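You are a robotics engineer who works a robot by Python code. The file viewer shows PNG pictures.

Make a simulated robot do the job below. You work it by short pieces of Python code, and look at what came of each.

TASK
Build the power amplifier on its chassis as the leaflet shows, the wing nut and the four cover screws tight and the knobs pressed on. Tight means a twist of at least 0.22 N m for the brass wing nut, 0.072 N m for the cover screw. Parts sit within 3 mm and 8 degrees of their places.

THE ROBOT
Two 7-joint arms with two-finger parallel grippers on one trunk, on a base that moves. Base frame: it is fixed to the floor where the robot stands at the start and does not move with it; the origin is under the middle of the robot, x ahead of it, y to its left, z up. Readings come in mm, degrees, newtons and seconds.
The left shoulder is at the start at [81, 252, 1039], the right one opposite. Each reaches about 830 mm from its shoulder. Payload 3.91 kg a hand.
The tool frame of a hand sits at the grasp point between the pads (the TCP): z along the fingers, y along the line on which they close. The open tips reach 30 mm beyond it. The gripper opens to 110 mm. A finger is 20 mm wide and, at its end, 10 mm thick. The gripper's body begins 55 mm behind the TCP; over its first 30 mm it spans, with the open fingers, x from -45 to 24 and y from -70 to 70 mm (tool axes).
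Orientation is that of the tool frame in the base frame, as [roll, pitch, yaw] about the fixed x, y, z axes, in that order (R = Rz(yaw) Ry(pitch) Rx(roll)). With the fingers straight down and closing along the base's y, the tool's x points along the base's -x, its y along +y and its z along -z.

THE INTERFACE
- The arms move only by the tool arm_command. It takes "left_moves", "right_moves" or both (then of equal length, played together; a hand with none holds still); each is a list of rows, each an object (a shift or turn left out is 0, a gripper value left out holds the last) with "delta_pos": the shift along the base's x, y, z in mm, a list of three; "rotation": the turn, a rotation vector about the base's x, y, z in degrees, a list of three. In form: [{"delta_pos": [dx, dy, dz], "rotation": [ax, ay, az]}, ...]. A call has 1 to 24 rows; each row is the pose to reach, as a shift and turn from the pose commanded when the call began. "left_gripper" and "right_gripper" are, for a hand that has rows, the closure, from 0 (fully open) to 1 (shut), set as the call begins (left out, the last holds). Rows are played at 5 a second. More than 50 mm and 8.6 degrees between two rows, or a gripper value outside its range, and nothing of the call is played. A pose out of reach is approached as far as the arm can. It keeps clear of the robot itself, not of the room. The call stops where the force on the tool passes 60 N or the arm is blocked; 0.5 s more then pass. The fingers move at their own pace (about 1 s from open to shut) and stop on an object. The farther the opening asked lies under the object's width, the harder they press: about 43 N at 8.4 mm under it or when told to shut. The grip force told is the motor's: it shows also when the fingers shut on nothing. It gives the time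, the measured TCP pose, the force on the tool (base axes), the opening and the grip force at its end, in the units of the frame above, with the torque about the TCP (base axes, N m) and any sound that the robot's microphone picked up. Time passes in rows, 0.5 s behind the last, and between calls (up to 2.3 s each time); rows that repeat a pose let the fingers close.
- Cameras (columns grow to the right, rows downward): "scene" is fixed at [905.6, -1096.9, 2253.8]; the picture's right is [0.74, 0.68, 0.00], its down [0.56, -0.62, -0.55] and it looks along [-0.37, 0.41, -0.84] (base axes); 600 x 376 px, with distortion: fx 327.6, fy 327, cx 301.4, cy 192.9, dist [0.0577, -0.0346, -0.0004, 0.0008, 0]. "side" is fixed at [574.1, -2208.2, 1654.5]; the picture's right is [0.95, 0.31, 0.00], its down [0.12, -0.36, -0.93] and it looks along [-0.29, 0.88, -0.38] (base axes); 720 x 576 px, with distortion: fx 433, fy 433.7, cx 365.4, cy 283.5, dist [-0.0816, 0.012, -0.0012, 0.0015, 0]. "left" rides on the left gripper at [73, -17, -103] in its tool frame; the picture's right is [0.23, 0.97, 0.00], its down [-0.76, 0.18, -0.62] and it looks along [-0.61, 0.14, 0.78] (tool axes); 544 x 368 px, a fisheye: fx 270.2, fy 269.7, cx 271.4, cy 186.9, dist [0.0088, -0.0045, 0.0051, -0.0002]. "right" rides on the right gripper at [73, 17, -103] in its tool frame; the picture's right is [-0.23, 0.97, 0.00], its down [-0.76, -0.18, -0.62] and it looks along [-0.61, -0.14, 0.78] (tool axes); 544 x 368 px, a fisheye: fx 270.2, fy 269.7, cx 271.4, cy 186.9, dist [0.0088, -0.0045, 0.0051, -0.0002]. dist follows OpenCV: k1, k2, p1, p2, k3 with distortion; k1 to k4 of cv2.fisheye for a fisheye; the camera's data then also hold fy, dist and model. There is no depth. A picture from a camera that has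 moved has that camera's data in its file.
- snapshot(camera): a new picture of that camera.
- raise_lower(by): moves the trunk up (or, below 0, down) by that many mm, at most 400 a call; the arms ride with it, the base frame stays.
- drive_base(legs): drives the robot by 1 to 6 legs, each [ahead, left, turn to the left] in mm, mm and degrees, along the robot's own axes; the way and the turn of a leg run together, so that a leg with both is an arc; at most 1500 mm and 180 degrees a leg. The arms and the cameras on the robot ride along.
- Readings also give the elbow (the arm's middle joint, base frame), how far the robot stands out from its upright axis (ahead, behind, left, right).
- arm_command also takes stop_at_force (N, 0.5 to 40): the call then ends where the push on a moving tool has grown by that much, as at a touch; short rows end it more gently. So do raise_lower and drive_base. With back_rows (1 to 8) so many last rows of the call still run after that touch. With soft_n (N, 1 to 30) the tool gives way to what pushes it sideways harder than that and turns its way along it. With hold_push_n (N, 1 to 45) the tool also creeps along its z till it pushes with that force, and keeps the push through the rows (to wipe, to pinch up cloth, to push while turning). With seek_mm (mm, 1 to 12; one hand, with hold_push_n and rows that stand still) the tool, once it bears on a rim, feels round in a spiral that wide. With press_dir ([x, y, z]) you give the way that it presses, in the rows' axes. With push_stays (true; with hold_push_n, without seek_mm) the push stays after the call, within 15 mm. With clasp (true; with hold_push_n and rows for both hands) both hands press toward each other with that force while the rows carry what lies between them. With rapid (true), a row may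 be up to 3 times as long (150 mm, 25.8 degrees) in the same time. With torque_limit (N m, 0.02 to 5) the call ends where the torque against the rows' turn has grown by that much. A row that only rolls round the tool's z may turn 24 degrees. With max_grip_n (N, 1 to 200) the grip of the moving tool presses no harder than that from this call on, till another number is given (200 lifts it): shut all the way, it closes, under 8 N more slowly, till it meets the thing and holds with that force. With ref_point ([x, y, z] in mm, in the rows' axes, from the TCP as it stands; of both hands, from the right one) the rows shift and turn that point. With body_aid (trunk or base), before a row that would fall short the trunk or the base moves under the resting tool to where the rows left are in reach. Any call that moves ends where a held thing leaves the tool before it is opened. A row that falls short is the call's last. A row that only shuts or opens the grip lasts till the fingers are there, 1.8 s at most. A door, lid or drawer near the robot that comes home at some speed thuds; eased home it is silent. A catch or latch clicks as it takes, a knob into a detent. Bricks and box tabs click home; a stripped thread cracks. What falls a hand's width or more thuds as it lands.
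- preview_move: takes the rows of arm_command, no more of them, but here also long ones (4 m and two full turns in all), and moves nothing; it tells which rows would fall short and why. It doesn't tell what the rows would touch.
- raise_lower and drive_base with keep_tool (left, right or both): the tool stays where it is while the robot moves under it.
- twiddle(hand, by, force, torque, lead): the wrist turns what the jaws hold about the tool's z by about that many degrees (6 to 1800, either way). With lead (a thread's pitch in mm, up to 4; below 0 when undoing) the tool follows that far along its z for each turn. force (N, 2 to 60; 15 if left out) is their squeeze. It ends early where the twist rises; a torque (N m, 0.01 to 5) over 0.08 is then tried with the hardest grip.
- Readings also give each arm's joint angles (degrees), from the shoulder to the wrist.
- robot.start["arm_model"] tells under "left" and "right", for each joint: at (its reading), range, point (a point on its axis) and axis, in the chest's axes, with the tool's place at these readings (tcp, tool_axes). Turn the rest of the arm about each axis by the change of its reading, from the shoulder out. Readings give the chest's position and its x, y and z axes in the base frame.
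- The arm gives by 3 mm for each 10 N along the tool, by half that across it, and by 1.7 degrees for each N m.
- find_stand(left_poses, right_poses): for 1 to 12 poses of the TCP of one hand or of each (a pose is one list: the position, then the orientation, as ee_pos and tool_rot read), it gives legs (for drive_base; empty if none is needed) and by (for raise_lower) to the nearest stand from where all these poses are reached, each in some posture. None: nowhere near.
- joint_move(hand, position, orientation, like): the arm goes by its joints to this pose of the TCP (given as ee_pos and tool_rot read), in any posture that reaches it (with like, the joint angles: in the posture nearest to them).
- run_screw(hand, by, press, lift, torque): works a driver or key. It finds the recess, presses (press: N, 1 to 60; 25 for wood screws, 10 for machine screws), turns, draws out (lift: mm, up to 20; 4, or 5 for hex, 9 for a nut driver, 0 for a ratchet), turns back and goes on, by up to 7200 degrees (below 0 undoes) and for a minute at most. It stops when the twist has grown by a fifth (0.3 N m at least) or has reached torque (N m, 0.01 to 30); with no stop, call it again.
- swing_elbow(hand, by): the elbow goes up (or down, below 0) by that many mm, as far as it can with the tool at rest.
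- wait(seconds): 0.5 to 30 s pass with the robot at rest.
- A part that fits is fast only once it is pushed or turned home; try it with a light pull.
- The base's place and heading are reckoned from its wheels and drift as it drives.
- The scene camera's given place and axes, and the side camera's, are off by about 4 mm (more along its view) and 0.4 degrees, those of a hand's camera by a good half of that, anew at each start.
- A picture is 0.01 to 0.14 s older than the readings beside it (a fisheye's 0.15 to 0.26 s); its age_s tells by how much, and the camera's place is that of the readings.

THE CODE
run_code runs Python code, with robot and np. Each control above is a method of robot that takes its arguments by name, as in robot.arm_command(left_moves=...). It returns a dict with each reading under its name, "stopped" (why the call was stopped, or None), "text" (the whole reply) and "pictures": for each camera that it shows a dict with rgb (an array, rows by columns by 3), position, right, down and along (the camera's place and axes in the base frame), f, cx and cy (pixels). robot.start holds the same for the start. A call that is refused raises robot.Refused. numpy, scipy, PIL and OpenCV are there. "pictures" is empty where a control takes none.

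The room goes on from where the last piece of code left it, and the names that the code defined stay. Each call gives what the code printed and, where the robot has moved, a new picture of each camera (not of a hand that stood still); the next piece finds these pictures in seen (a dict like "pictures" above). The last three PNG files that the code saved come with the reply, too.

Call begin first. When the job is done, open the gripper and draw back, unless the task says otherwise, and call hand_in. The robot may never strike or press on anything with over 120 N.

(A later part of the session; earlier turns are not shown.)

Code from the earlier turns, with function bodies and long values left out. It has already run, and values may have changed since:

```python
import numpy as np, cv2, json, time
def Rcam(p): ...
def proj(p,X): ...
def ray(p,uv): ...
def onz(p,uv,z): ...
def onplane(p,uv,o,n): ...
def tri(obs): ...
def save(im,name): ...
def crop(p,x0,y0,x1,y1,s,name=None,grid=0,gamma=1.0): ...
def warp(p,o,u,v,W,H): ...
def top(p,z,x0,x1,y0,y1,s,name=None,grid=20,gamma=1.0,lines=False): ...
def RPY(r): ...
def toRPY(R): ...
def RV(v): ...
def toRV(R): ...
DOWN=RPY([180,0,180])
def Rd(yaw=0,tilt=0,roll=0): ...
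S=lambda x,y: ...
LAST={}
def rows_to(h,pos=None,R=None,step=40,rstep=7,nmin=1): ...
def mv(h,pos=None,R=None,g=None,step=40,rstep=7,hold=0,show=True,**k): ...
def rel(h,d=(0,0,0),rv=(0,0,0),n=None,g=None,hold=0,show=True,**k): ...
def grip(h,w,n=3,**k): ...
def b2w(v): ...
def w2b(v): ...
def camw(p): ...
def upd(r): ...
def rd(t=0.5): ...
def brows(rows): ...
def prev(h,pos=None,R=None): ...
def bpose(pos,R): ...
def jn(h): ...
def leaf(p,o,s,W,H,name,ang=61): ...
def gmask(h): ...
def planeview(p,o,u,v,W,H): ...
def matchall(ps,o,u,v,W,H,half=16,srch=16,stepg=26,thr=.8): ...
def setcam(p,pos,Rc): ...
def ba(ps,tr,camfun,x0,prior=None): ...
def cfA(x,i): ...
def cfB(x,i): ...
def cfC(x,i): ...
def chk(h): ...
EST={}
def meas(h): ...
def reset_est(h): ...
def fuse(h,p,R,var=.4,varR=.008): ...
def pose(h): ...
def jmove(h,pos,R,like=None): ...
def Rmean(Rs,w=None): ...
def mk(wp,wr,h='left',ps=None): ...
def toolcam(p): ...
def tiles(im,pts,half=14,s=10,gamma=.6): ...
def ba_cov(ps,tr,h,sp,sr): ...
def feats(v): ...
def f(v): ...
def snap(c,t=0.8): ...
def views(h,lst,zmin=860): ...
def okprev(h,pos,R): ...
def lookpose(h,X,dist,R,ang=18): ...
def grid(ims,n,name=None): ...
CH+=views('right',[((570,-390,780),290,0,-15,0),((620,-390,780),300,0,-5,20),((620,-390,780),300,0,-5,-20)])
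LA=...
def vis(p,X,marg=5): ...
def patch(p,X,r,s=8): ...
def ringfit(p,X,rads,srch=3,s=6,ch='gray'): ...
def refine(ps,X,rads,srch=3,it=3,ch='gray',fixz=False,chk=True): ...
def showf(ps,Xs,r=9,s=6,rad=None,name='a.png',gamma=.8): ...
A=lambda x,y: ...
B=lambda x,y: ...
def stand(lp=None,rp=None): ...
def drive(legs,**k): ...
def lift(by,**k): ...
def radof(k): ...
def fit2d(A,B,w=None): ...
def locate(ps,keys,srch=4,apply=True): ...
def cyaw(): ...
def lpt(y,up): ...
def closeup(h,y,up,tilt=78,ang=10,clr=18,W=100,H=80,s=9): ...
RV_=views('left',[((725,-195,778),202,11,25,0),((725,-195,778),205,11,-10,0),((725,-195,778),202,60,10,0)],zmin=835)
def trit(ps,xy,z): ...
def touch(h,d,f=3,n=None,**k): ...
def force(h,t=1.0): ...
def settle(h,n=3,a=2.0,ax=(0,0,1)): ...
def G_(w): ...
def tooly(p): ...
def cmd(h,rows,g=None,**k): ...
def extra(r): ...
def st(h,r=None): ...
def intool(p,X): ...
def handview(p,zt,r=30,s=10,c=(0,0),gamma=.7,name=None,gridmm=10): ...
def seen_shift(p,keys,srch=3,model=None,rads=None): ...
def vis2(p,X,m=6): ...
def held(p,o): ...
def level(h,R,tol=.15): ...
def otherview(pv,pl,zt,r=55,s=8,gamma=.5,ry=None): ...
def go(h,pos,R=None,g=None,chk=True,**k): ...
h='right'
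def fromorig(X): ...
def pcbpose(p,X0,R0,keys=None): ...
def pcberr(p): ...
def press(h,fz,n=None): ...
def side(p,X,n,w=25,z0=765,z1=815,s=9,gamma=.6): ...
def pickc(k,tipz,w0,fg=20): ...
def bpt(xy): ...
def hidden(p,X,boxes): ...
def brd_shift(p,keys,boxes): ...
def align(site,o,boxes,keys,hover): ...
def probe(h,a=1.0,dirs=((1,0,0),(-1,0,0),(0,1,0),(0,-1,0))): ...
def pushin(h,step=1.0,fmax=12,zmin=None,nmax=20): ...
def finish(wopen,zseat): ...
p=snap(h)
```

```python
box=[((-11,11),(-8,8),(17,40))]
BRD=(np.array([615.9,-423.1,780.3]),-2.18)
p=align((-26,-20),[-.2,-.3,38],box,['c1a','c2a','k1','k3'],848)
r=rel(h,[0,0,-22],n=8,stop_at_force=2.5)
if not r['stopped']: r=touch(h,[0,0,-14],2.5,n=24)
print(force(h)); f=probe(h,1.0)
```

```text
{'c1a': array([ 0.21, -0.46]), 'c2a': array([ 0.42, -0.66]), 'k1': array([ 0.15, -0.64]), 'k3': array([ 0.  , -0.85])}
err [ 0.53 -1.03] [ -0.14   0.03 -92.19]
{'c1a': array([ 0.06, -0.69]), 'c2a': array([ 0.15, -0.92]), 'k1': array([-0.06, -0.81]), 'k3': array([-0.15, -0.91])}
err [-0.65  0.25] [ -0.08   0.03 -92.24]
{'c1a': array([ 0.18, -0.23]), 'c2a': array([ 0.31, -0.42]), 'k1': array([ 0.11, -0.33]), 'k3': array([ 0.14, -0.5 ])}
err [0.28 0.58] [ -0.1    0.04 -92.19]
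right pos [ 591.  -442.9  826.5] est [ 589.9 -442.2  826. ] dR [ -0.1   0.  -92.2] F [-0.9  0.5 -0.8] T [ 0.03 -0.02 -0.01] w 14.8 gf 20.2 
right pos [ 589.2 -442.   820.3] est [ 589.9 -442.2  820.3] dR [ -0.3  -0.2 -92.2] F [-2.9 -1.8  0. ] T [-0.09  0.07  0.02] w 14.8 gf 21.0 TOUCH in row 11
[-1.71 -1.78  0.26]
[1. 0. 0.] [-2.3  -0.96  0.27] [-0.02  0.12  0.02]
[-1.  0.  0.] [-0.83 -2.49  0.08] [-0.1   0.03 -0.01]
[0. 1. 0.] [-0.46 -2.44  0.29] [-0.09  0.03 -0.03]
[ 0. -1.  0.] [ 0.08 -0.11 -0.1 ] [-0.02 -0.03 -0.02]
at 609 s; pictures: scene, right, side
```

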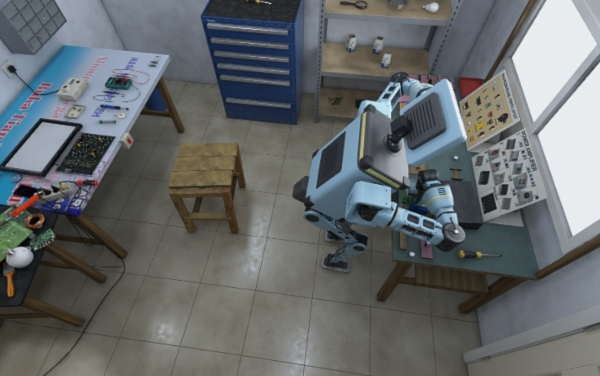

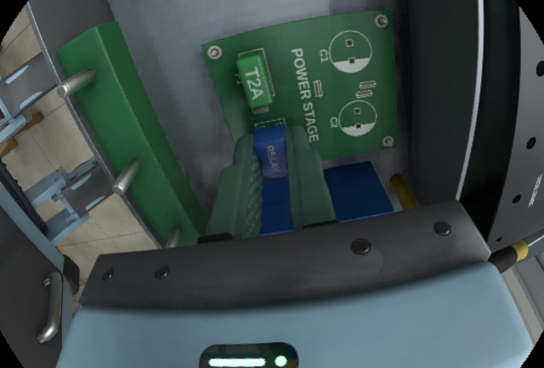

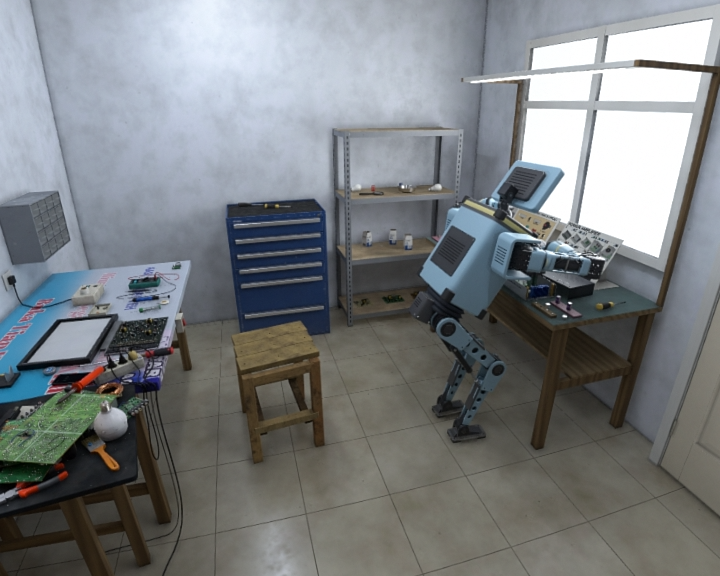

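```python
r=rel(h,[-.7,-.9,0],n=2,hold=3)
def pushin(h,step=1.0,fmax=12,zmin=None,nmax=20,yieldk=.15):
    f=np.zeros(3); snapd=False
    for i in range(nmax):
        c=np.where(np.abs(f[:2])>.8,np.clip(f[:2]*yieldk,-.5,.5),0)
        r=rel(h,[c[0],c[1],-step],n=2,hold=3,show=False); f=r[h+'_mean force']; z=r[h+'_ee_pos'][2]
        print('cmd z %.1f meas %.1f'%(EST[h]['p'][2],z),f.round(1))
        if f[2]>fmax or np.hypot(f[0],f[1])>8 or r['stopped'] or (zmin and EST[h]['p'][2]<zmin): break
    return z
z=pushin(h,1.0,11,807)
```

```text
right pos [ 588.6 -443.4  820.1] est [ 588.9 -442.9  820.3] dR [ -0.1   0.1 -92.2] F [0.1 0.1 0.1] T [-0.04 -0.02 -0.01] w 14.8 gf 20.5 
cmd z 819.4 meas 819.9 [1.5 1.3 1. ]
cmd z 818.5 meas 819.8 [0.5 0.5 1. ]
cmd z 817.7 meas 819.3 [-0.   0.   1.1]
cmd z 816.7 meas 817.8 [ 0.3 -0.1  4. ]
cmd z 815.7 meas 817.5 [-0.  -0.2  4.2]
cmd z 814.7 meas 816.1 [ 0.1 -0.3  5.1]
cmd z 813.7 meas 816.4 [-0.3 -0.4  6.2]
  SOUND> heard: snap
cmd z 812.7 meas 814.3 [ 0.1 -0.3  5.3]
cmd z 811.7 meas 814.2 [ 0.1 -0.2  5. ]
cmd z 810.7 meas 813.7 [ 0.2 -1.1  8.3]
cmd z 809.7 meas 813.7 [-0.1 -1.2  7.7]
cmd z 808.7 meas 813.7 [ 0.1 -1.4 11.1]
at 624 s; pictures: scene, right, side
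```

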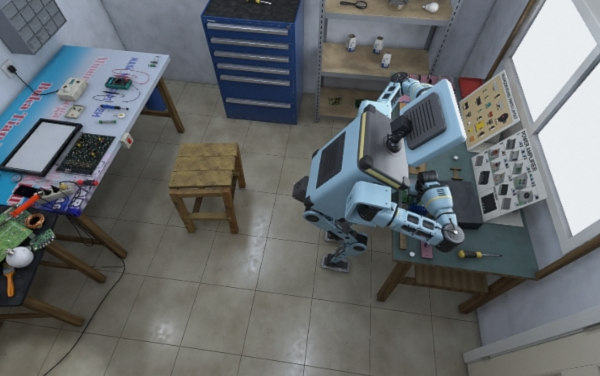

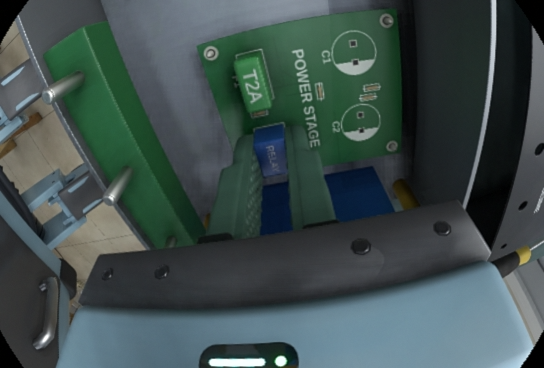

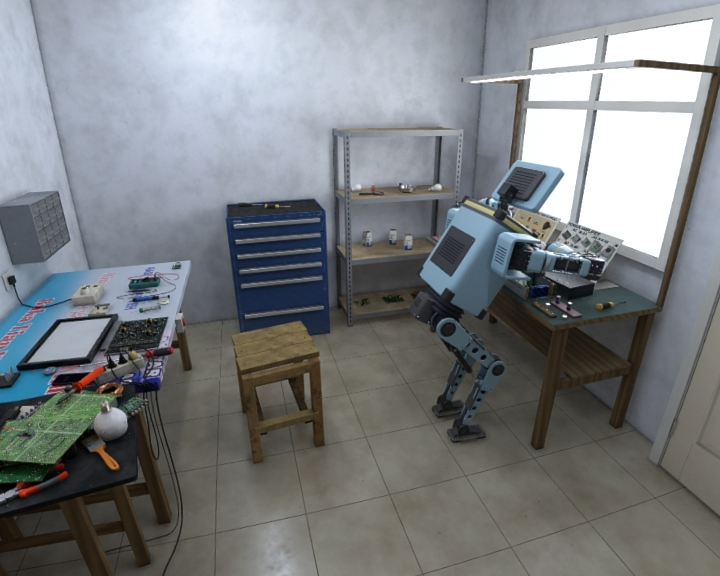

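```python
finish(23,813.6)
zt,p2=pickc('cap2',786,40)
def captop(p,zt):
    Y=ringfit(p,held(p,[0,0,zt]),[(8.6,1)],2.5); return intool(p,Y)
print(captop(p2,zt))
```

```text
right pos [ 590.4 -442.4  813.7] est [ 589.  -443.2  813.6] dR [ -0.1   0.1 -92.2] F [ 0.1 -0.2 -0. ] T [ 0.02 -0.    0.  ] w 14.8 gf 20.5 
right pos [ 590.4 -442.4  814.2] est [ 589.  -443.2  814.9] dR [ -0.2   0.1 -92.2] F [-0.   0.4 -5. ] T [0.   0.02 0.  ] w 14.8 gf 20.9 
right pos [ 588.5 -443.   845. ] est [ 589.  -443.2  843.7] dR [ -0.1   0.1 -92.1] F [1.1 0.4 0.1] T [ 0.   -0.04  0.  ] w 22.9 gf 0.0 
right pos [ 641.4 -672.6  815.1] est [ 642.1 -672.3  815.9] dR [ -0.1  -0.1 -89.6] F [0.1 0.  0.4] T [ 0.01 -0.01  0.01] w 40.0 gf 0.1 
right pos [ 642.  -672.7  815.1] est [ 642.3 -672.3  815.8] dR [ -0.1  -0.1 -89.6] F [-0.   0.1  0.2] T [-0.04  0.04  0.  ] w 20.9 gf 16.6 
right pos [ 640.9 -672.9  820.1] est [ 642.2 -672.4  818.9] dR [  0.   -0.1 -89.6] F [-0.4  0.3 -0.5] T [-0.01 -0.   -0.04] w 20.9 gf 16.7 
right pos [ 641.1 -672.6  830.9] est [ 642.1 -672.4  830.9] dR [ -0.1  -0.1 -89.6] F [ 0.2 -0.4 -0.1] T [-0.02 -0.03  0.02] w 20.9 gf 16.9 
F [-0.06  0.05 -0.42] w 20.9
zt 9.761978115878946 in tool [ 0.17 -0.3   9.76]
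[ 0.15 -0.04  9.76]
at 645 s; pictures: scene, right, side, a.png
```

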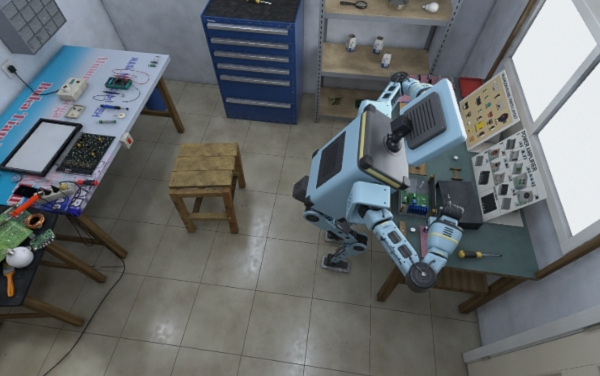

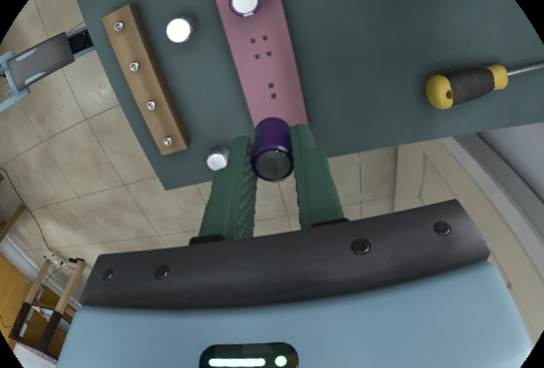

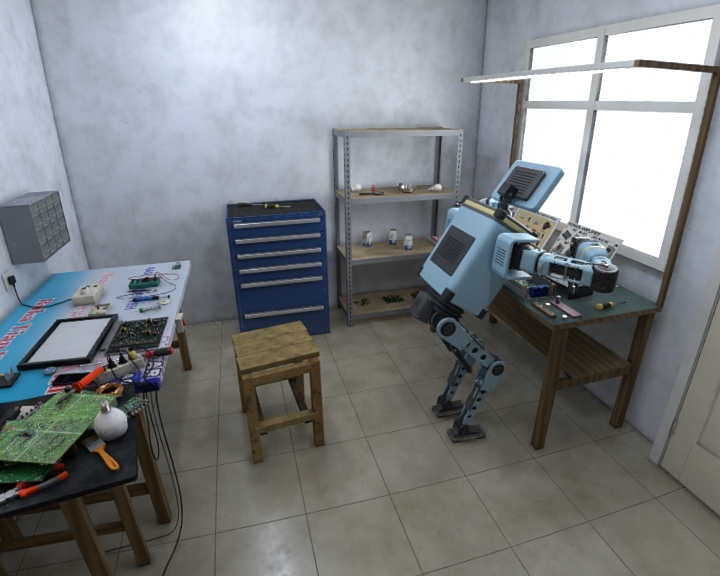

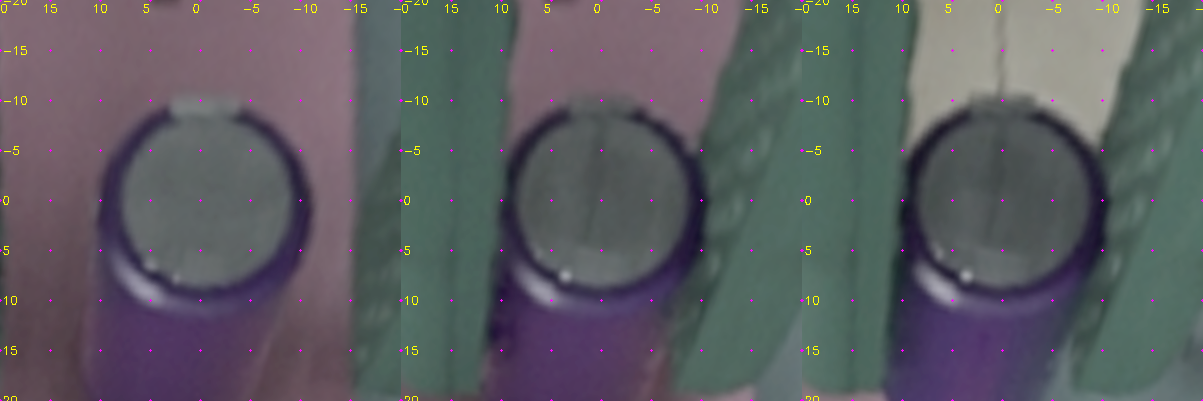

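```python
BRD=(np.array([615.6,-423.8,780.3]),-2.18)
def align(site,o,boxes,keys,hover):
    tg=bpt(site); Rp=Rd(BRD[1]-90); off=Rp@np.array(o)
    go(h,[tg[0]-off[0],tg[1]-off[1],905],Rp); 
    r=mv(h,[tg[0]-off[0],tg[1]-off[1],hover+4],Rp,step=6,stop_at_force=3,show=False)
    if r['stopped']: raise RuntimeError('touched')
    E=[]
    for it in range(2):
        rel(h,[0,0,-2],show=False); p=snap(h); d=brd_shift(p,keys,boxes); E.append(tg[:2]+d-held(p,o)[:2]); print('err',E[-1],toRPY(p['Rt']@DOWN.T))
    e=np.mean(E,0)*.7; rel(h,[e[0],e[1],-2],hold=1,show=False); return p
box=[((-11,11),(-11,11),(9,52))]
p=align((25,-18),[.15,-.05,48],box,['c1a','c2a'],860)
r=rel(h,[0,0,-20],n=8,stop_at_force=2.5)
if not r['stopped']: r=touch(h,[0,0,-14],2.5,n=24)
print(force(h)); f=probe(h,1.3)
```

```text
{'c1a': array([0.44, 0.72]), 'c2a': array([0.39, 0.53])}
err [0.23 1.53] [ -0.08  -0.13 -91.8 ]
{'c1a': array([0.81, 0.35]), 'c2a': array([0.92, 0.14])}
err [0.41 0.5 ] [ -0.08  -0.15 -91.81]
right pos [ 640.3 -442.2  837.6] est [ 640.4 -442.5  837.7] dR [ -0.1  -0.2 -91.8] F [ 0.1  0.4 -0.2] T [-0.04 -0.01 -0.01] w 20.9 gf 16.3 
right pos [ 640.  -442.5  830.2] est [ 640.4 -442.5  830.2] dR [  0.   -0.1 -91.9] F [ 0.1  0.2 -0.8] T [ 0.01 -0.02 -0.03] w 20.9 gf 16.4 TOUCH in row 15
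[-0.15 -0.06 -0.19]
[1. 0. 0.] [-2.47 -0.57 -0.06] [-0.    0.12 -0.02]
[-1.  0.  0.] [ 2.33  0.69 -0.5 ] [ 0.   -0.14 -0.03]
[0. 1. 0.] [ 0.22 -1.99  0.51] [-0.16 -0.04 -0.03]
[ 0. -1.  0.] [-0.19  2.91  0.52] [ 0.14  0.04 -0.04]
at 668 s; pictures: scene, right, side
```

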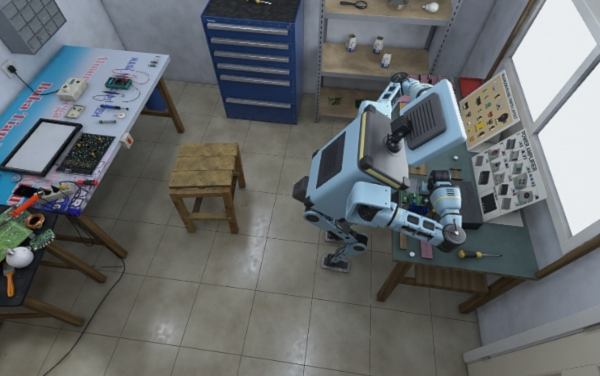

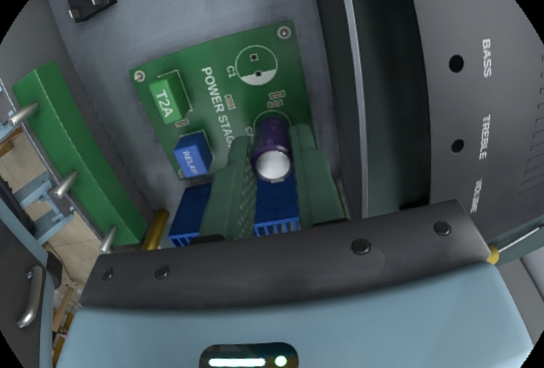

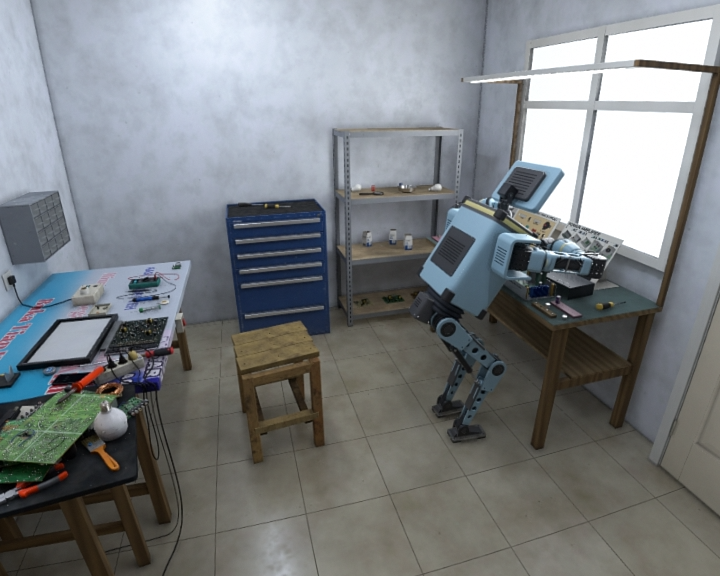

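```python
z=pushin(h,1.3,11,817)
assert z<826.5
finish(28,z)
zt,p2=pickc('cap1',786,40); oc=captop(p2,zt); print(oc)
p=align((25,22),[oc[0],oc[1],48],box,['c1a','c1b'],872)
r=rel(h,[0,0,-32],n=12,stop_at_force=2.5)
if not r['stopped']: r=touch(h,[0,0,-14],2.5,n=24)
print(force(h)); f=probe(h,1.3)
```

```text
cmd z 828.9 meas 828.2 [0.1 0.4 3.9]
cmd z 827.6 meas 828.5 [-0.1  0.6  4.6]
cmd z 826.3 meas 826.5 [-0.1  0.2  5.4]
cmd z 825.0 meas 826.1 [-0.4  0.1  6. ]
cmd z 823.7 meas 826.3 [-0.3  1.5  6.4]
  SOUND> heard: snap
cmd z 822.4 meas 824.0 [-0.2  0.3  5.5]
cmd z 821.1 meas 823.9 [-0.6 -0.2  9.2]
cmd z 819.8 meas 823.9 [-1.  -1.  11.9]
right pos [ 639.9 -444.5  823.9] est [ 640.  -442.5  823.9] dR [  0.1  -0.1 -92.1] F [-0.2  0.1  2.5] T [-0.02  0.1  -0.02] w 20.9 gf 16.8 
right pos [ 639.9 -444.5  824. ] est [ 640.  -442.5  825.2] dR [  0.1   0.  -92.1] F [0.3 0.5 0.2] T [ 0.01  0.04 -0.04] w 20.9 gf 16.3 
right pos [ 639.2 -442.2  852.5] est [ 639.9 -442.6  853.6] dR [  0.1   0.  -92.1] F [-0.3  0.2 -0.5] T [-0.04 -0.04 -0.01] w 27.6 gf 0.1 
right pos [ 642.3 -592.7  815.4] est [ 641.6 -591.5  815.9] dR [ -0.    0.3 -89.5] F [ 0.  -0.1  0.4] T [-0.02  0.01  0.  ] w 40.1 gf 0.0 
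right pos [ 642.2 -592.7  815.6] est [ 641.7 -591.6  815.8] dR [ -0.1   0.3 -89.5] F [-0. -0.  0.] T [-0.   -0.02  0.01] w 20.8 gf 16.6 
right pos [ 642.2 -592.8  818.4] est [ 641.8 -591.7  818.8] dR [ -0.1   0.3 -89.5] F [ 0.1 -0.1 -0.4] T [0.01 0.01 0.01] w 20.8 gf 16.9 
right pos [ 641.6 -592.7  829.3] est [ 641.8 -591.8  830.6] dR [ -0.    0.3 -89.5] F [ 0.1 -0.3 -0.5] T [ 0.   -0.04 -0.03] w 20.8 gf 17.4 
F [ 0.01 -0.06 -0.08] w 20.8
zt 9.998059406106108 in tool [ 0.45 -0.56 10.  ]
[-0.95 -0.17  9.99]
{'c1a': array([0.57, 0.66])}
err [-0.18  1.02] [  0.29   0.18 -92.31]
{'c1a': array([0.7 , 0.84])}
err [0.02 1.3 ] [  0.33   0.2  -92.32]
right pos [ 641.6 -401.9  838.5] est [ 641.9 -401.4  838.2] dR [  0.3   0.2 -92.3] F [ 0.1  0.4 -0.3] T [-0.03 -0.01  0.01] w 20.8 gf 16.6 
right pos [ 641.5 -401.5  828.2] est [ 641.9 -401.4  828.2] dR [  0.3   0.2 -92.3] F [ 0.4  1.1 -0.3] T [ 0.01 -0.03  0.03] w 20.8 gf 16.6 TOUCH in row 19
[ 0.25  0.04 -0.15]
[1. 0. 0.] [-2.23 -0.42  0.01] [-0.03  0.12  0.01]
[-1.  0.  0.] [2.12 0.59 0.13] [ 0.01 -0.13 -0.02]
[0. 1. 0.] [ 0.64 -2.19  0.36] [-0.11 -0.04  0.01]
[ 0. -1.  0.] [0.02 1.59 0.57] [0.08 0.03 0.03]
at 722 s; pictures: scene, right, side, a.png
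```

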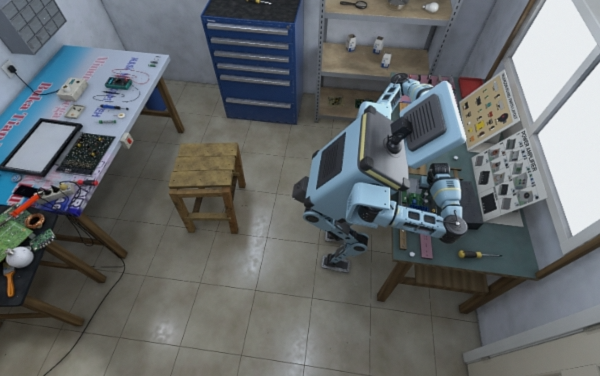

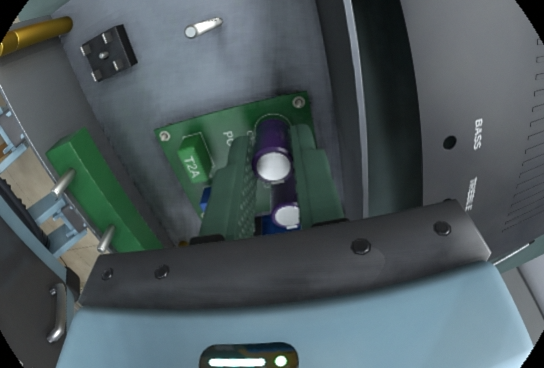

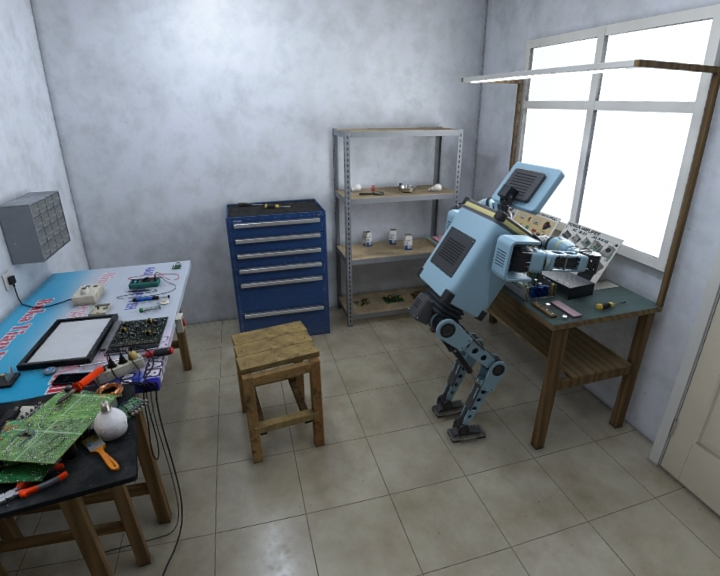

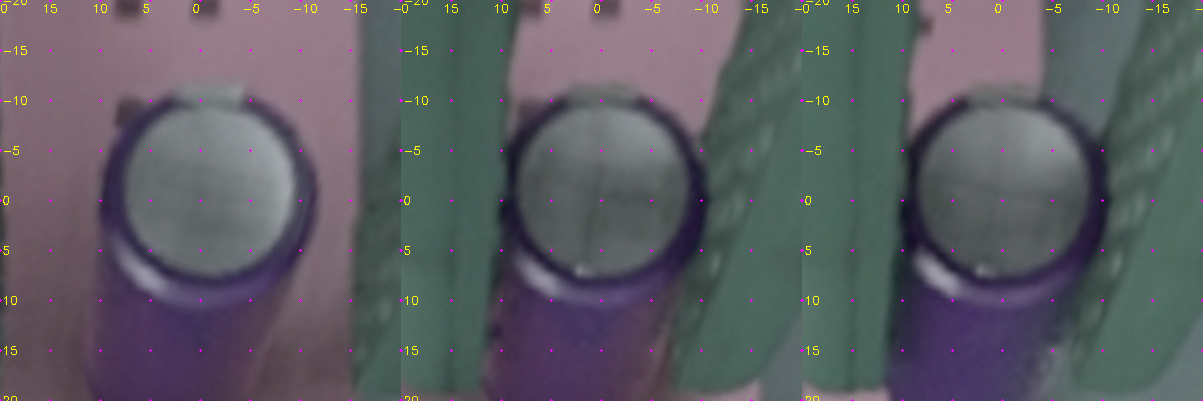

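```python
z=pushin(h,1.3,11,816)
assert z<826.5
finish(28,z)
grip(h,110,n=3,show=False)
BV=views(h,[((615,-425,790),215,-45,-14,0),((615,-425,790),215,0,-14,0),((615,-425,790),230,0,8,0)],zmin=855)
for k,site in (('C1',(25,22)),('C2',(25,-18))):
    X,ob=refine(BV,bpt(site)+[0,0,35],[(8.6,1)],2.5); print(k,X,bpt(site),len(ob))
top(BV[1],797,545,690,-520,-360,6,'a.png',grid=10,gamma=.7)
go(h,[640,-640,950],Rd(0))
```

```text
cmd z 826.9 meas 828.4 [ 0.3 -0.4  2.7]
cmd z 825.6 meas 827.9 [ 0.2 -0.3  4.1]
cmd z 824.3 meas 828.6 [ 0.  -0.5  5. ]
cmd z 823.0 meas 828.0 [-0.  -0.6  6.6]
  SOUND> heard: snap
cmd z 821.7 meas 825.0 [-0.2 -0.7  5. ]
cmd z 820.4 meas 824.5 [-0.5 -0.6  6.7]
cmd z 819.1 meas 824.9 [-0.4 -1.1  9.8]
cmd z 817.8 meas 824.9 [-0.5 -1.4 11.8]
right pos [ 641.1 -401.1  825.2] est [ 641.6 -401.5  824.9] dR [  0.3   0.3 -92.4] F [-0.5  0.8 -4.8] T [0.02 0.01 0.  ] w 20.8 gf 16.8 
right pos [ 641.  -401.7  825.6] est [ 641.6 -401.5  826.2] dR [  0.3   0.3 -92.4] F [-0.4 -0.1 -4.9] T [-0.01  0.02  0.03] w 20.8 gf 17.2 
right pos [ 641.4 -402.6  855.5] est [ 641.6 -401.6  855. ] dR [  0.3   0.3 -92.4] F [-0.6  0.  -0.2] T [ 0.02 -0.02  0.  ] w 28.1 gf 0.0 
C1 [ 641.58 -401.68  818.63] [ 641.42 -402.77  780.3 ] 3
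C2 [ 640.3  -442.02  816.59] [ 639.9  -442.74  780.3 ] 3
at 749 s; pictures: scene, right, side, a.png
```

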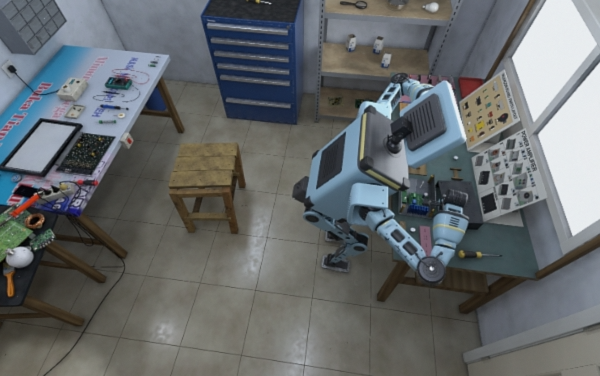

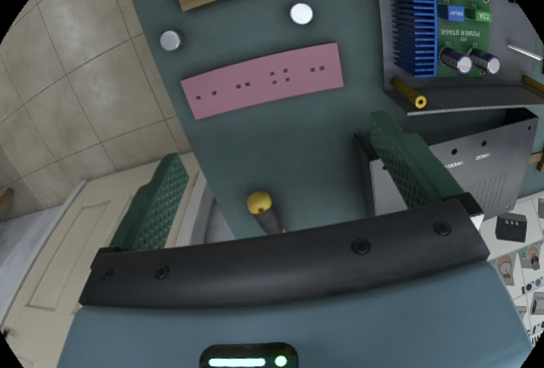

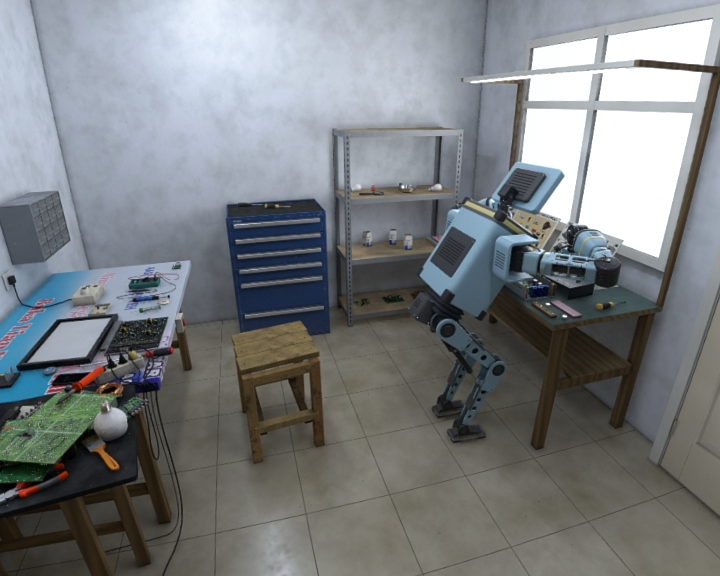

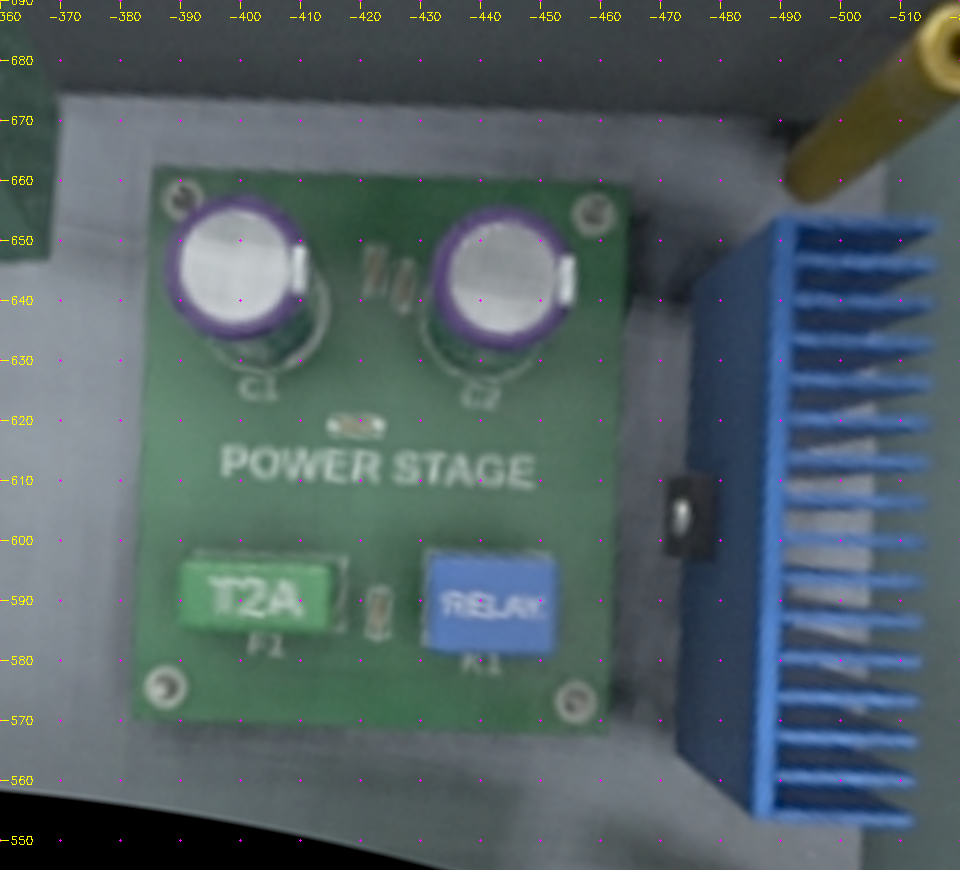

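```python
Rp=Rd(BRD[1]-90)
go(h,[641,-420,900],Rp,g=1)
def height(h,xy,zguess,R,fz=12,n=3):
    go(h,[xy[0],xy[1],zguess+36],R); zs=[]
    for i in range(n):
        r=rel(h,[0,0,-10 if i==0 else -6],n=12 if i==0 else 8,stop_at_force=2.5,show=False); zs.append(r[h+'_ee_pos'][2]-30)
        if i==0 and fz:
            d=fz*.36+.5; r=rel(h,[0,0,-d],n=6,hold=2,show=False); print('pressed',r[h+'_mean force'],r[h+'_ee_pos'][2]-30); rel(h,[0,0,d],n=2,show=False)
        rel(h,[0,0,3.5],hold=1,show=False)
    rel(h,[0,0,8],show=False); print(np.round(zs,1),np.mean(zs)); return np.mean(zs)
height(h,(641.5,-402),816,Rp); height(h,(640.2,-442),816,Rp)
go(h,[640,-442,900],Rp)
go(h,[640,-680,950],Rd(0),g=0)
```

```text
pressed [ 0.12 -1.06  7.72] 815.9
[817.2 815.7 815.9] 816.2666666666668
pressed [-2.1  -1.22  9.99] 815.5
[815.6 815.7 816. ] 815.7666666666668
at 785 s; pictures: scene, right, side
```

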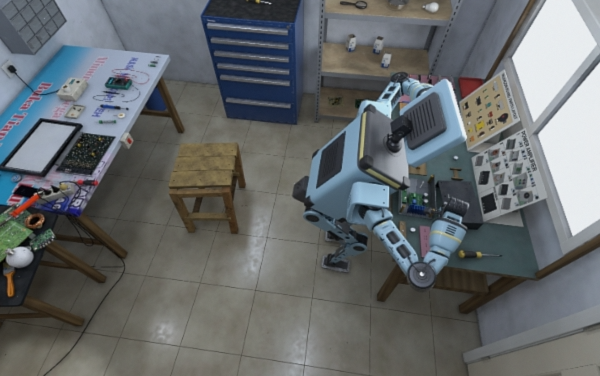

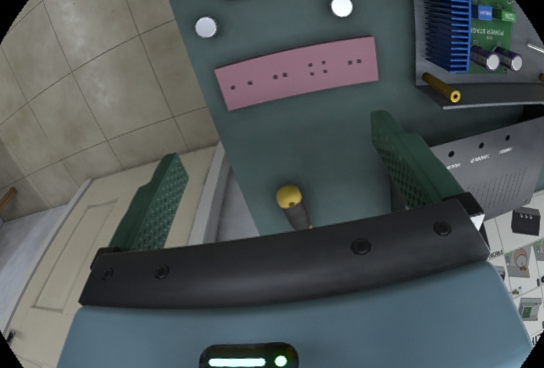

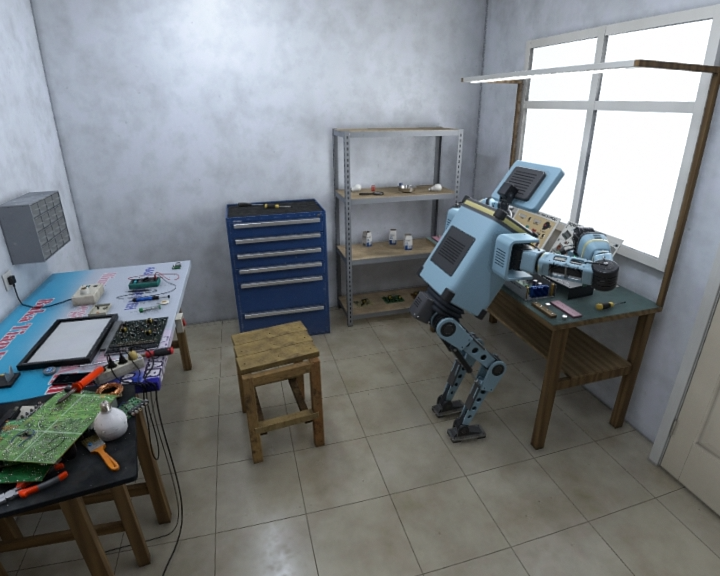

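```python
drive([[0,112,0]])
h='left'
V=views(h,[((600,-350,790),270,0,-10,0),((610,-350,790),250,0,5,0)])
KCH=['pFL','pFR','pBL','pBR','bolt','stud','sh1','sh2','sh3']
G=locate(V,KCH,5); print(cyaw())
DV=views(h,[((580,-150,775),220,0,-14,0),((590,-150,775),220,90,-14,0),((580,-150,775),230,0,25,0),((580,-150,775),230,90,35,0),((580,-140,775),240,30,50,0)],zmin=838)
print(len(DV))
DP={}
for k,x0,rad in (('padR',(537,-197,772),31.5),('padL',(536,-108.5,772),31.5),('disc',(629,-108,772),28.5)):
    X0=fromorig(x0); DP[k],ob=refine(DV,X0,[(rad,-1 if k!='disc' else 1)],5); print(k,DP[k],len(ob),np.std([o[2] for o in ob],0))
save(cv2.resize(DV[-1]['rgb'][:215,100:440],None,fx=3.4,fy=3.4,interpolation=cv2.INTER_CUBIC)[::-1,::-1],'a.png')
top(DV[0],772,500,680,-245,-60,5,'b.png',gamma=.7,grid=10)
```

```text
base [ 254.74 -311.23] -0.6999999999999957 stop None
n 11 shift [1.41 0.93] rot 0.19 res med 0.63 per view [array([0.2, 0. ]), array([-0.1,  0.1])]
-2.090405293342092
skip (590, -150, 775) 90 -14 [ 573.  -115.6  877.1] 847.9888676725229 left hand would fall short: row 8 (row 8: joint 4 at its end (1 is at the shoulder); short by 8.0 mm and 12.0 degrees; the last pose is in reach with the trunk moved by 100.0 mm; with body_aid the rob
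skip (580, -150, 775) 0 25 [ 535.79 -133.    883.42] 856.2355072909971 left hand would fall short: row 2, 3, 4 (row 2: joint 4 at its end (1 is at the shoulder); short by 9.0 mm and 4.0 degrees; no clear posture reaches the last pose from here; it does with the base 0.0 
skip (580, -150, 775) 90 35 [ 563.   -212.37  874.1 ] 849.5259972880917 left hand would fall short: row 8, 9 (row 8: joint 1, 7 at its end (1 is at the shoulder); short by 5.0 mm and 5.0 degrees; another posture of the arm reaches the last pose; with body_aid the robot lo
skip (580, -140, 775) 30 50 [ 489.15 -172.83  858.49] 839.2059630968014 left hand would fall short: row 2, 3, 4, 5, 6 (row 2: joint 4 at its end (1 is at the shoulder); short by 9.0 mm and 4.0 degrees; no clear posture reaches the last pose from here; it does with the bas
1
padR [ 541.65 -197.85  772.  ] 1 [0. 0. 0.]
padL [ 540.72 -110.86  772.  ] 1 [0. 0. 0.]
disc [ 633.01 -110.2   772.  ] 1 [0. 0. 0.]
at 795 s; pictures: scene, right, left, side, a.png, b.png
```

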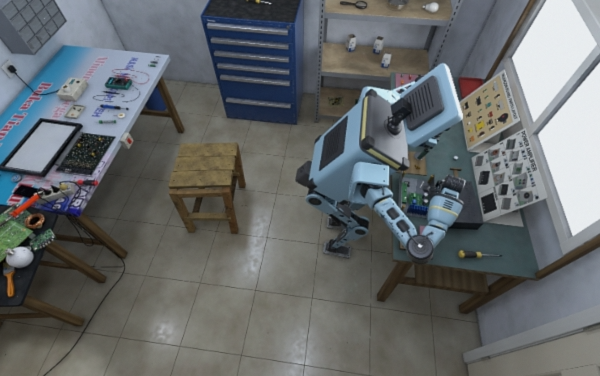

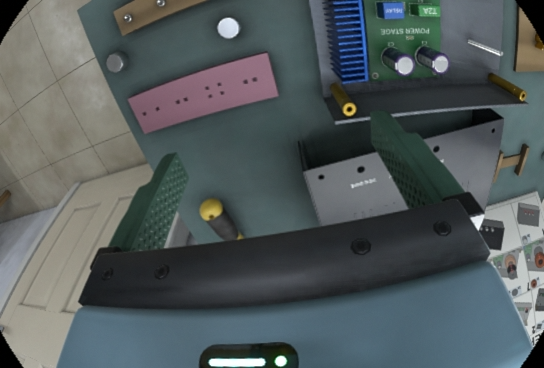

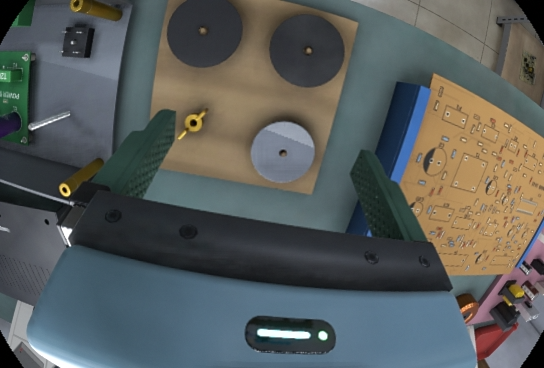

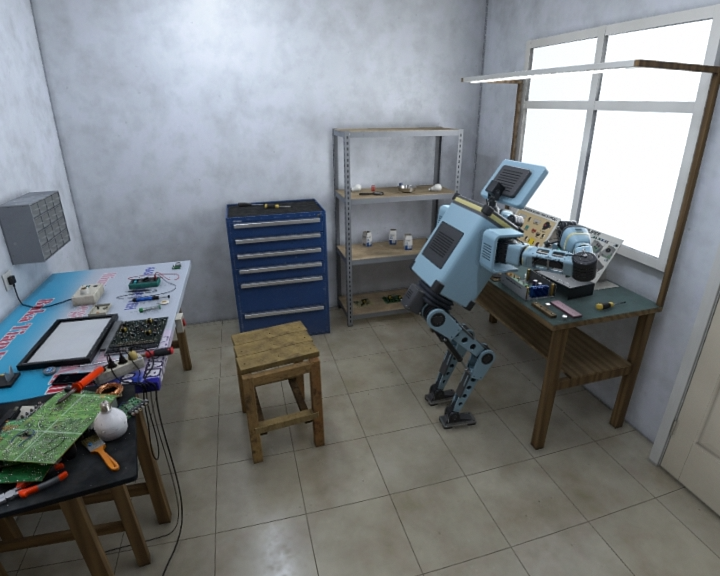

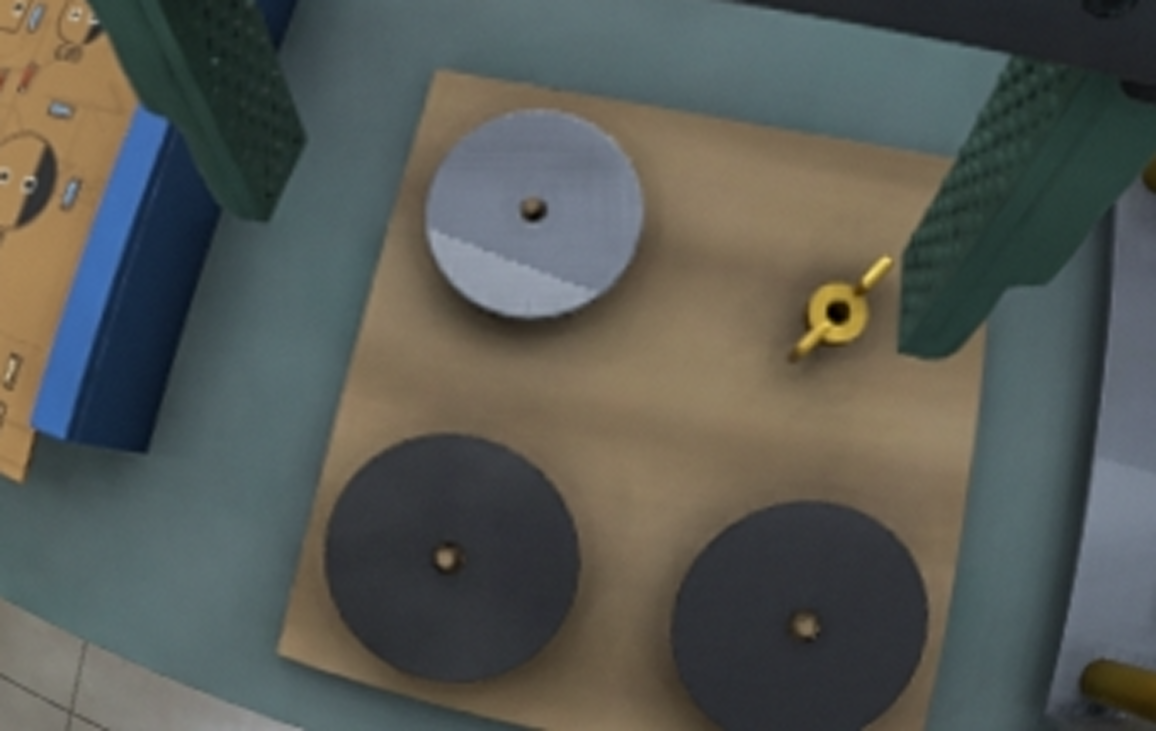

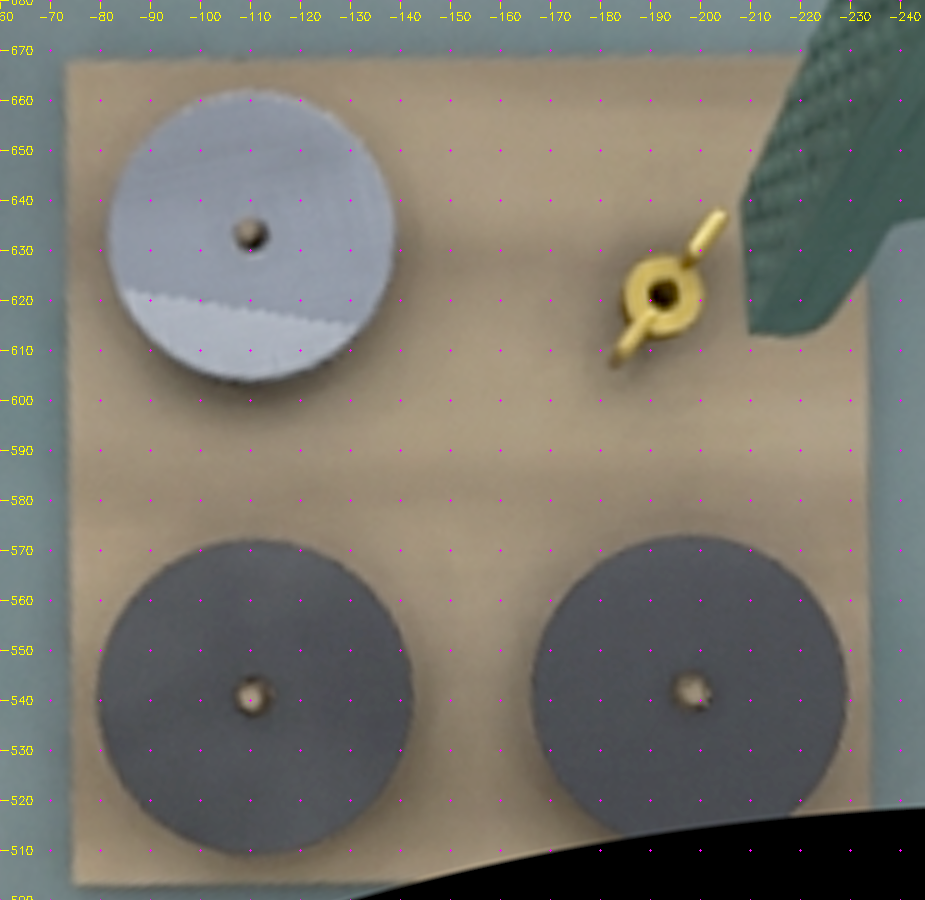

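```python
OLD=LA+CH+RV_
DO={}
for k,x0,rad in (('padR',(537,-197,775),31),('padL',(536,-108.5,775),31),('disc',(629,-108,775),28)):
    sg=-1 if k!='disc' else 1
    use=[p for p in OLD if all(vis(p,np.array(x0)+[a,b,0],2) for a,b in((0,0),(rad,0),(-rad*.5,0),(0,rad*.7),(0,-rad*.7)))]
    X=np.array(x0,float)
    for rr in (rad,):
        X,ob=refine(use,X,[(rr,sg)],6,it=4,ch='gray' if k!='disc' else (-1,0,1))
    DO[k]=X; print(k,X,len(ob),np.std([o[2] for o in ob],0))
use=[p for p in OLD if vis(p,[618,-191.5,778])]
DO['nut'],ob=refine(use,[618,-191.5,778],[(2.8,-1),(7.8,1)],4,ch=(1,0,0)); print(DO['nut'],len(ob),np.std([o[2] for o in ob],0))
print([p['position'].round() for p in use])
a=top(LA[0],DO['padL'][2],500,670,-240,-65,3.5,grid=10,gamma=.7); b=top(CH[6],DO['padL'][2],500,670,-240,-65,3.5,grid=10,gamma=.7)
save(np.hstack([a,b]),'a.png')
showf(use,[DO['nut']],r=22,s=4,name='b.png')
```

```text
padR [ 539.31 -194.97  775.8 ] 5 [0.47 0.45 0.  ]
padL [ 538.09 -110.01  775.94] 6 [0.31 0.47 0.  ]
disc [ 628.67 -108.87  776.22] 8 [0.41 0.56 0.  ]
[ 618.02 -190.37  774.26] 10 [0.48 0.45 0.  ]
[array([ 590., -150., 1010.]), array([ 486., -148.,  982.]), array([ 577., -330., 1033.]), array([ 510., -395., 1006.]), array([ 588., -390., 1007.]), array([ 500., -390.,  993.]), array([ 559., -391., 1068.]), array([ 555., -488., 1055.]), array([ 556., -293., 1055.]), array([ 678., -277.,  963.])]
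at 795 s; pictures: a.png, b.png
```

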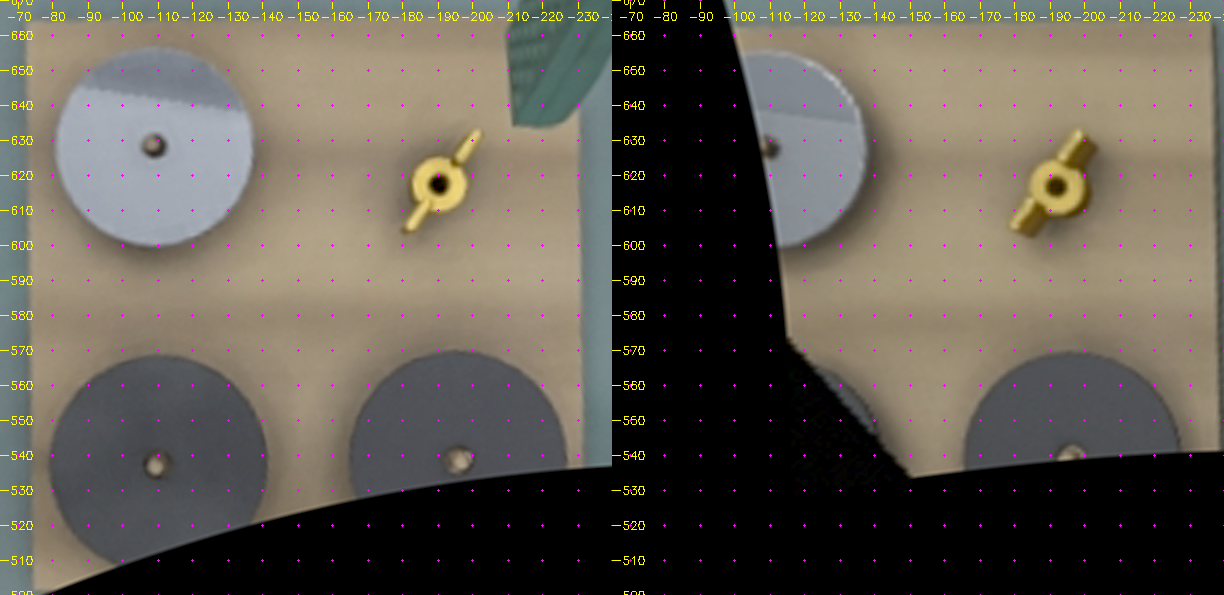

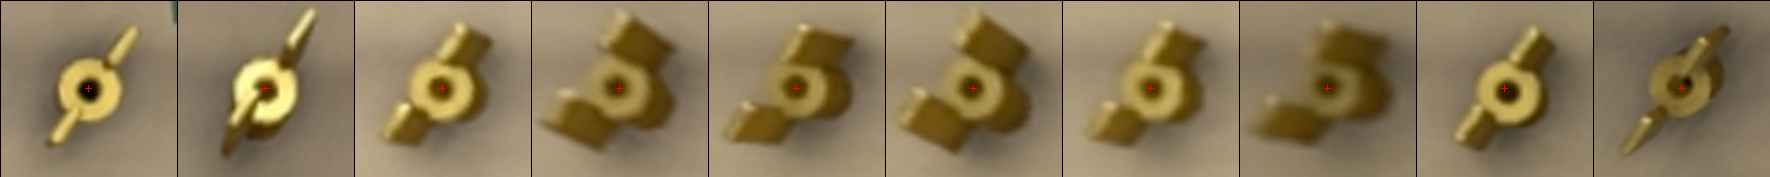

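```python
def roundpose(p,X0,rad,sg,ch='gray',srch=4): return ringfit(p,X0,[(rad,sg)],srch,ch=ch)
def pickdisc(k,rad,sg,below=1.5,thick=2.0,yaw=0,fg=14,ch='gray'):
    c=fromorig(DO[k]); Rg=Rd(yaw)
    go(h,[c[0],c[1],880],Rg,g=G_(110)); go(h,[c[0],c[1],830],Rg)
    p=snap(h); c=roundpose(p,c,rad,sg,ch); print('centre',c)
    go(h,[c[0],c[1],826],Rg,g=G_(2*rad+11)); rd(.6)
    r=mv(h,[c[0],c[1],c[2]-thick-below+30],Rg,step=2.5,stop_at_force=2.5)
    if r['stopped']: raise RuntimeError('touched')
    p0=snap(h); Y=roundpose(p0,c,rad,sg,ch); e=(Y-held(p0,[0,0,28]))[:2]; print('in tool',intool(p0,Y))
    if np.linalg.norm(e)>.5: rel(h,[e[0],e[1],0],hold=1,show=False)
    grip(h,0,n=7,max_grip_n=fg); p1=snap(h); zt=p1['tcp'][2]-c[2]
    r=rel(h,[0,0,14],n=10,hold=2); p_,_=pose(h); go(h,[p_[0],p_[1],895],None,step=15); p2=snap(h)
    o=intool(p2,roundpose(p2,held(p2,[0,0,zt]),rad,sg,ch)); print('held',o,'F',LAST[h+'_mean force'],LAST[h+'_width'])
    grid([handview(p,zt,38,5.2) for p in(p0,p1,p2)],3,'a.png'); return o
o=pickdisc('padR',31,-1)
```

```text
Traceback (most recent call last):
  File "code80", line 16, in <module>
    o=pickdisc('padR',31,-1)
  File "code80", line 5, in pickdisc
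    go(h,[c[0],c[1],880],Rg,g=G_(110)); go(h,[c[0],c[1],830],Rg)
    ~~^^^^^^^^^^^^^^^^^^^^^^^^^^^^^^^^
RuntimeError: not in reach: left hand would fall short: row 2 (row 2: joint 4 at its end (1 is at the shoulder); short by 9.0 mm and 1.0 degrees; the last pose is in reach with the trunk moved by 50.0 mm; with body_aid the robot looks for a place from which the rows are in reach)
at 795 s; pictures: scene, side
```

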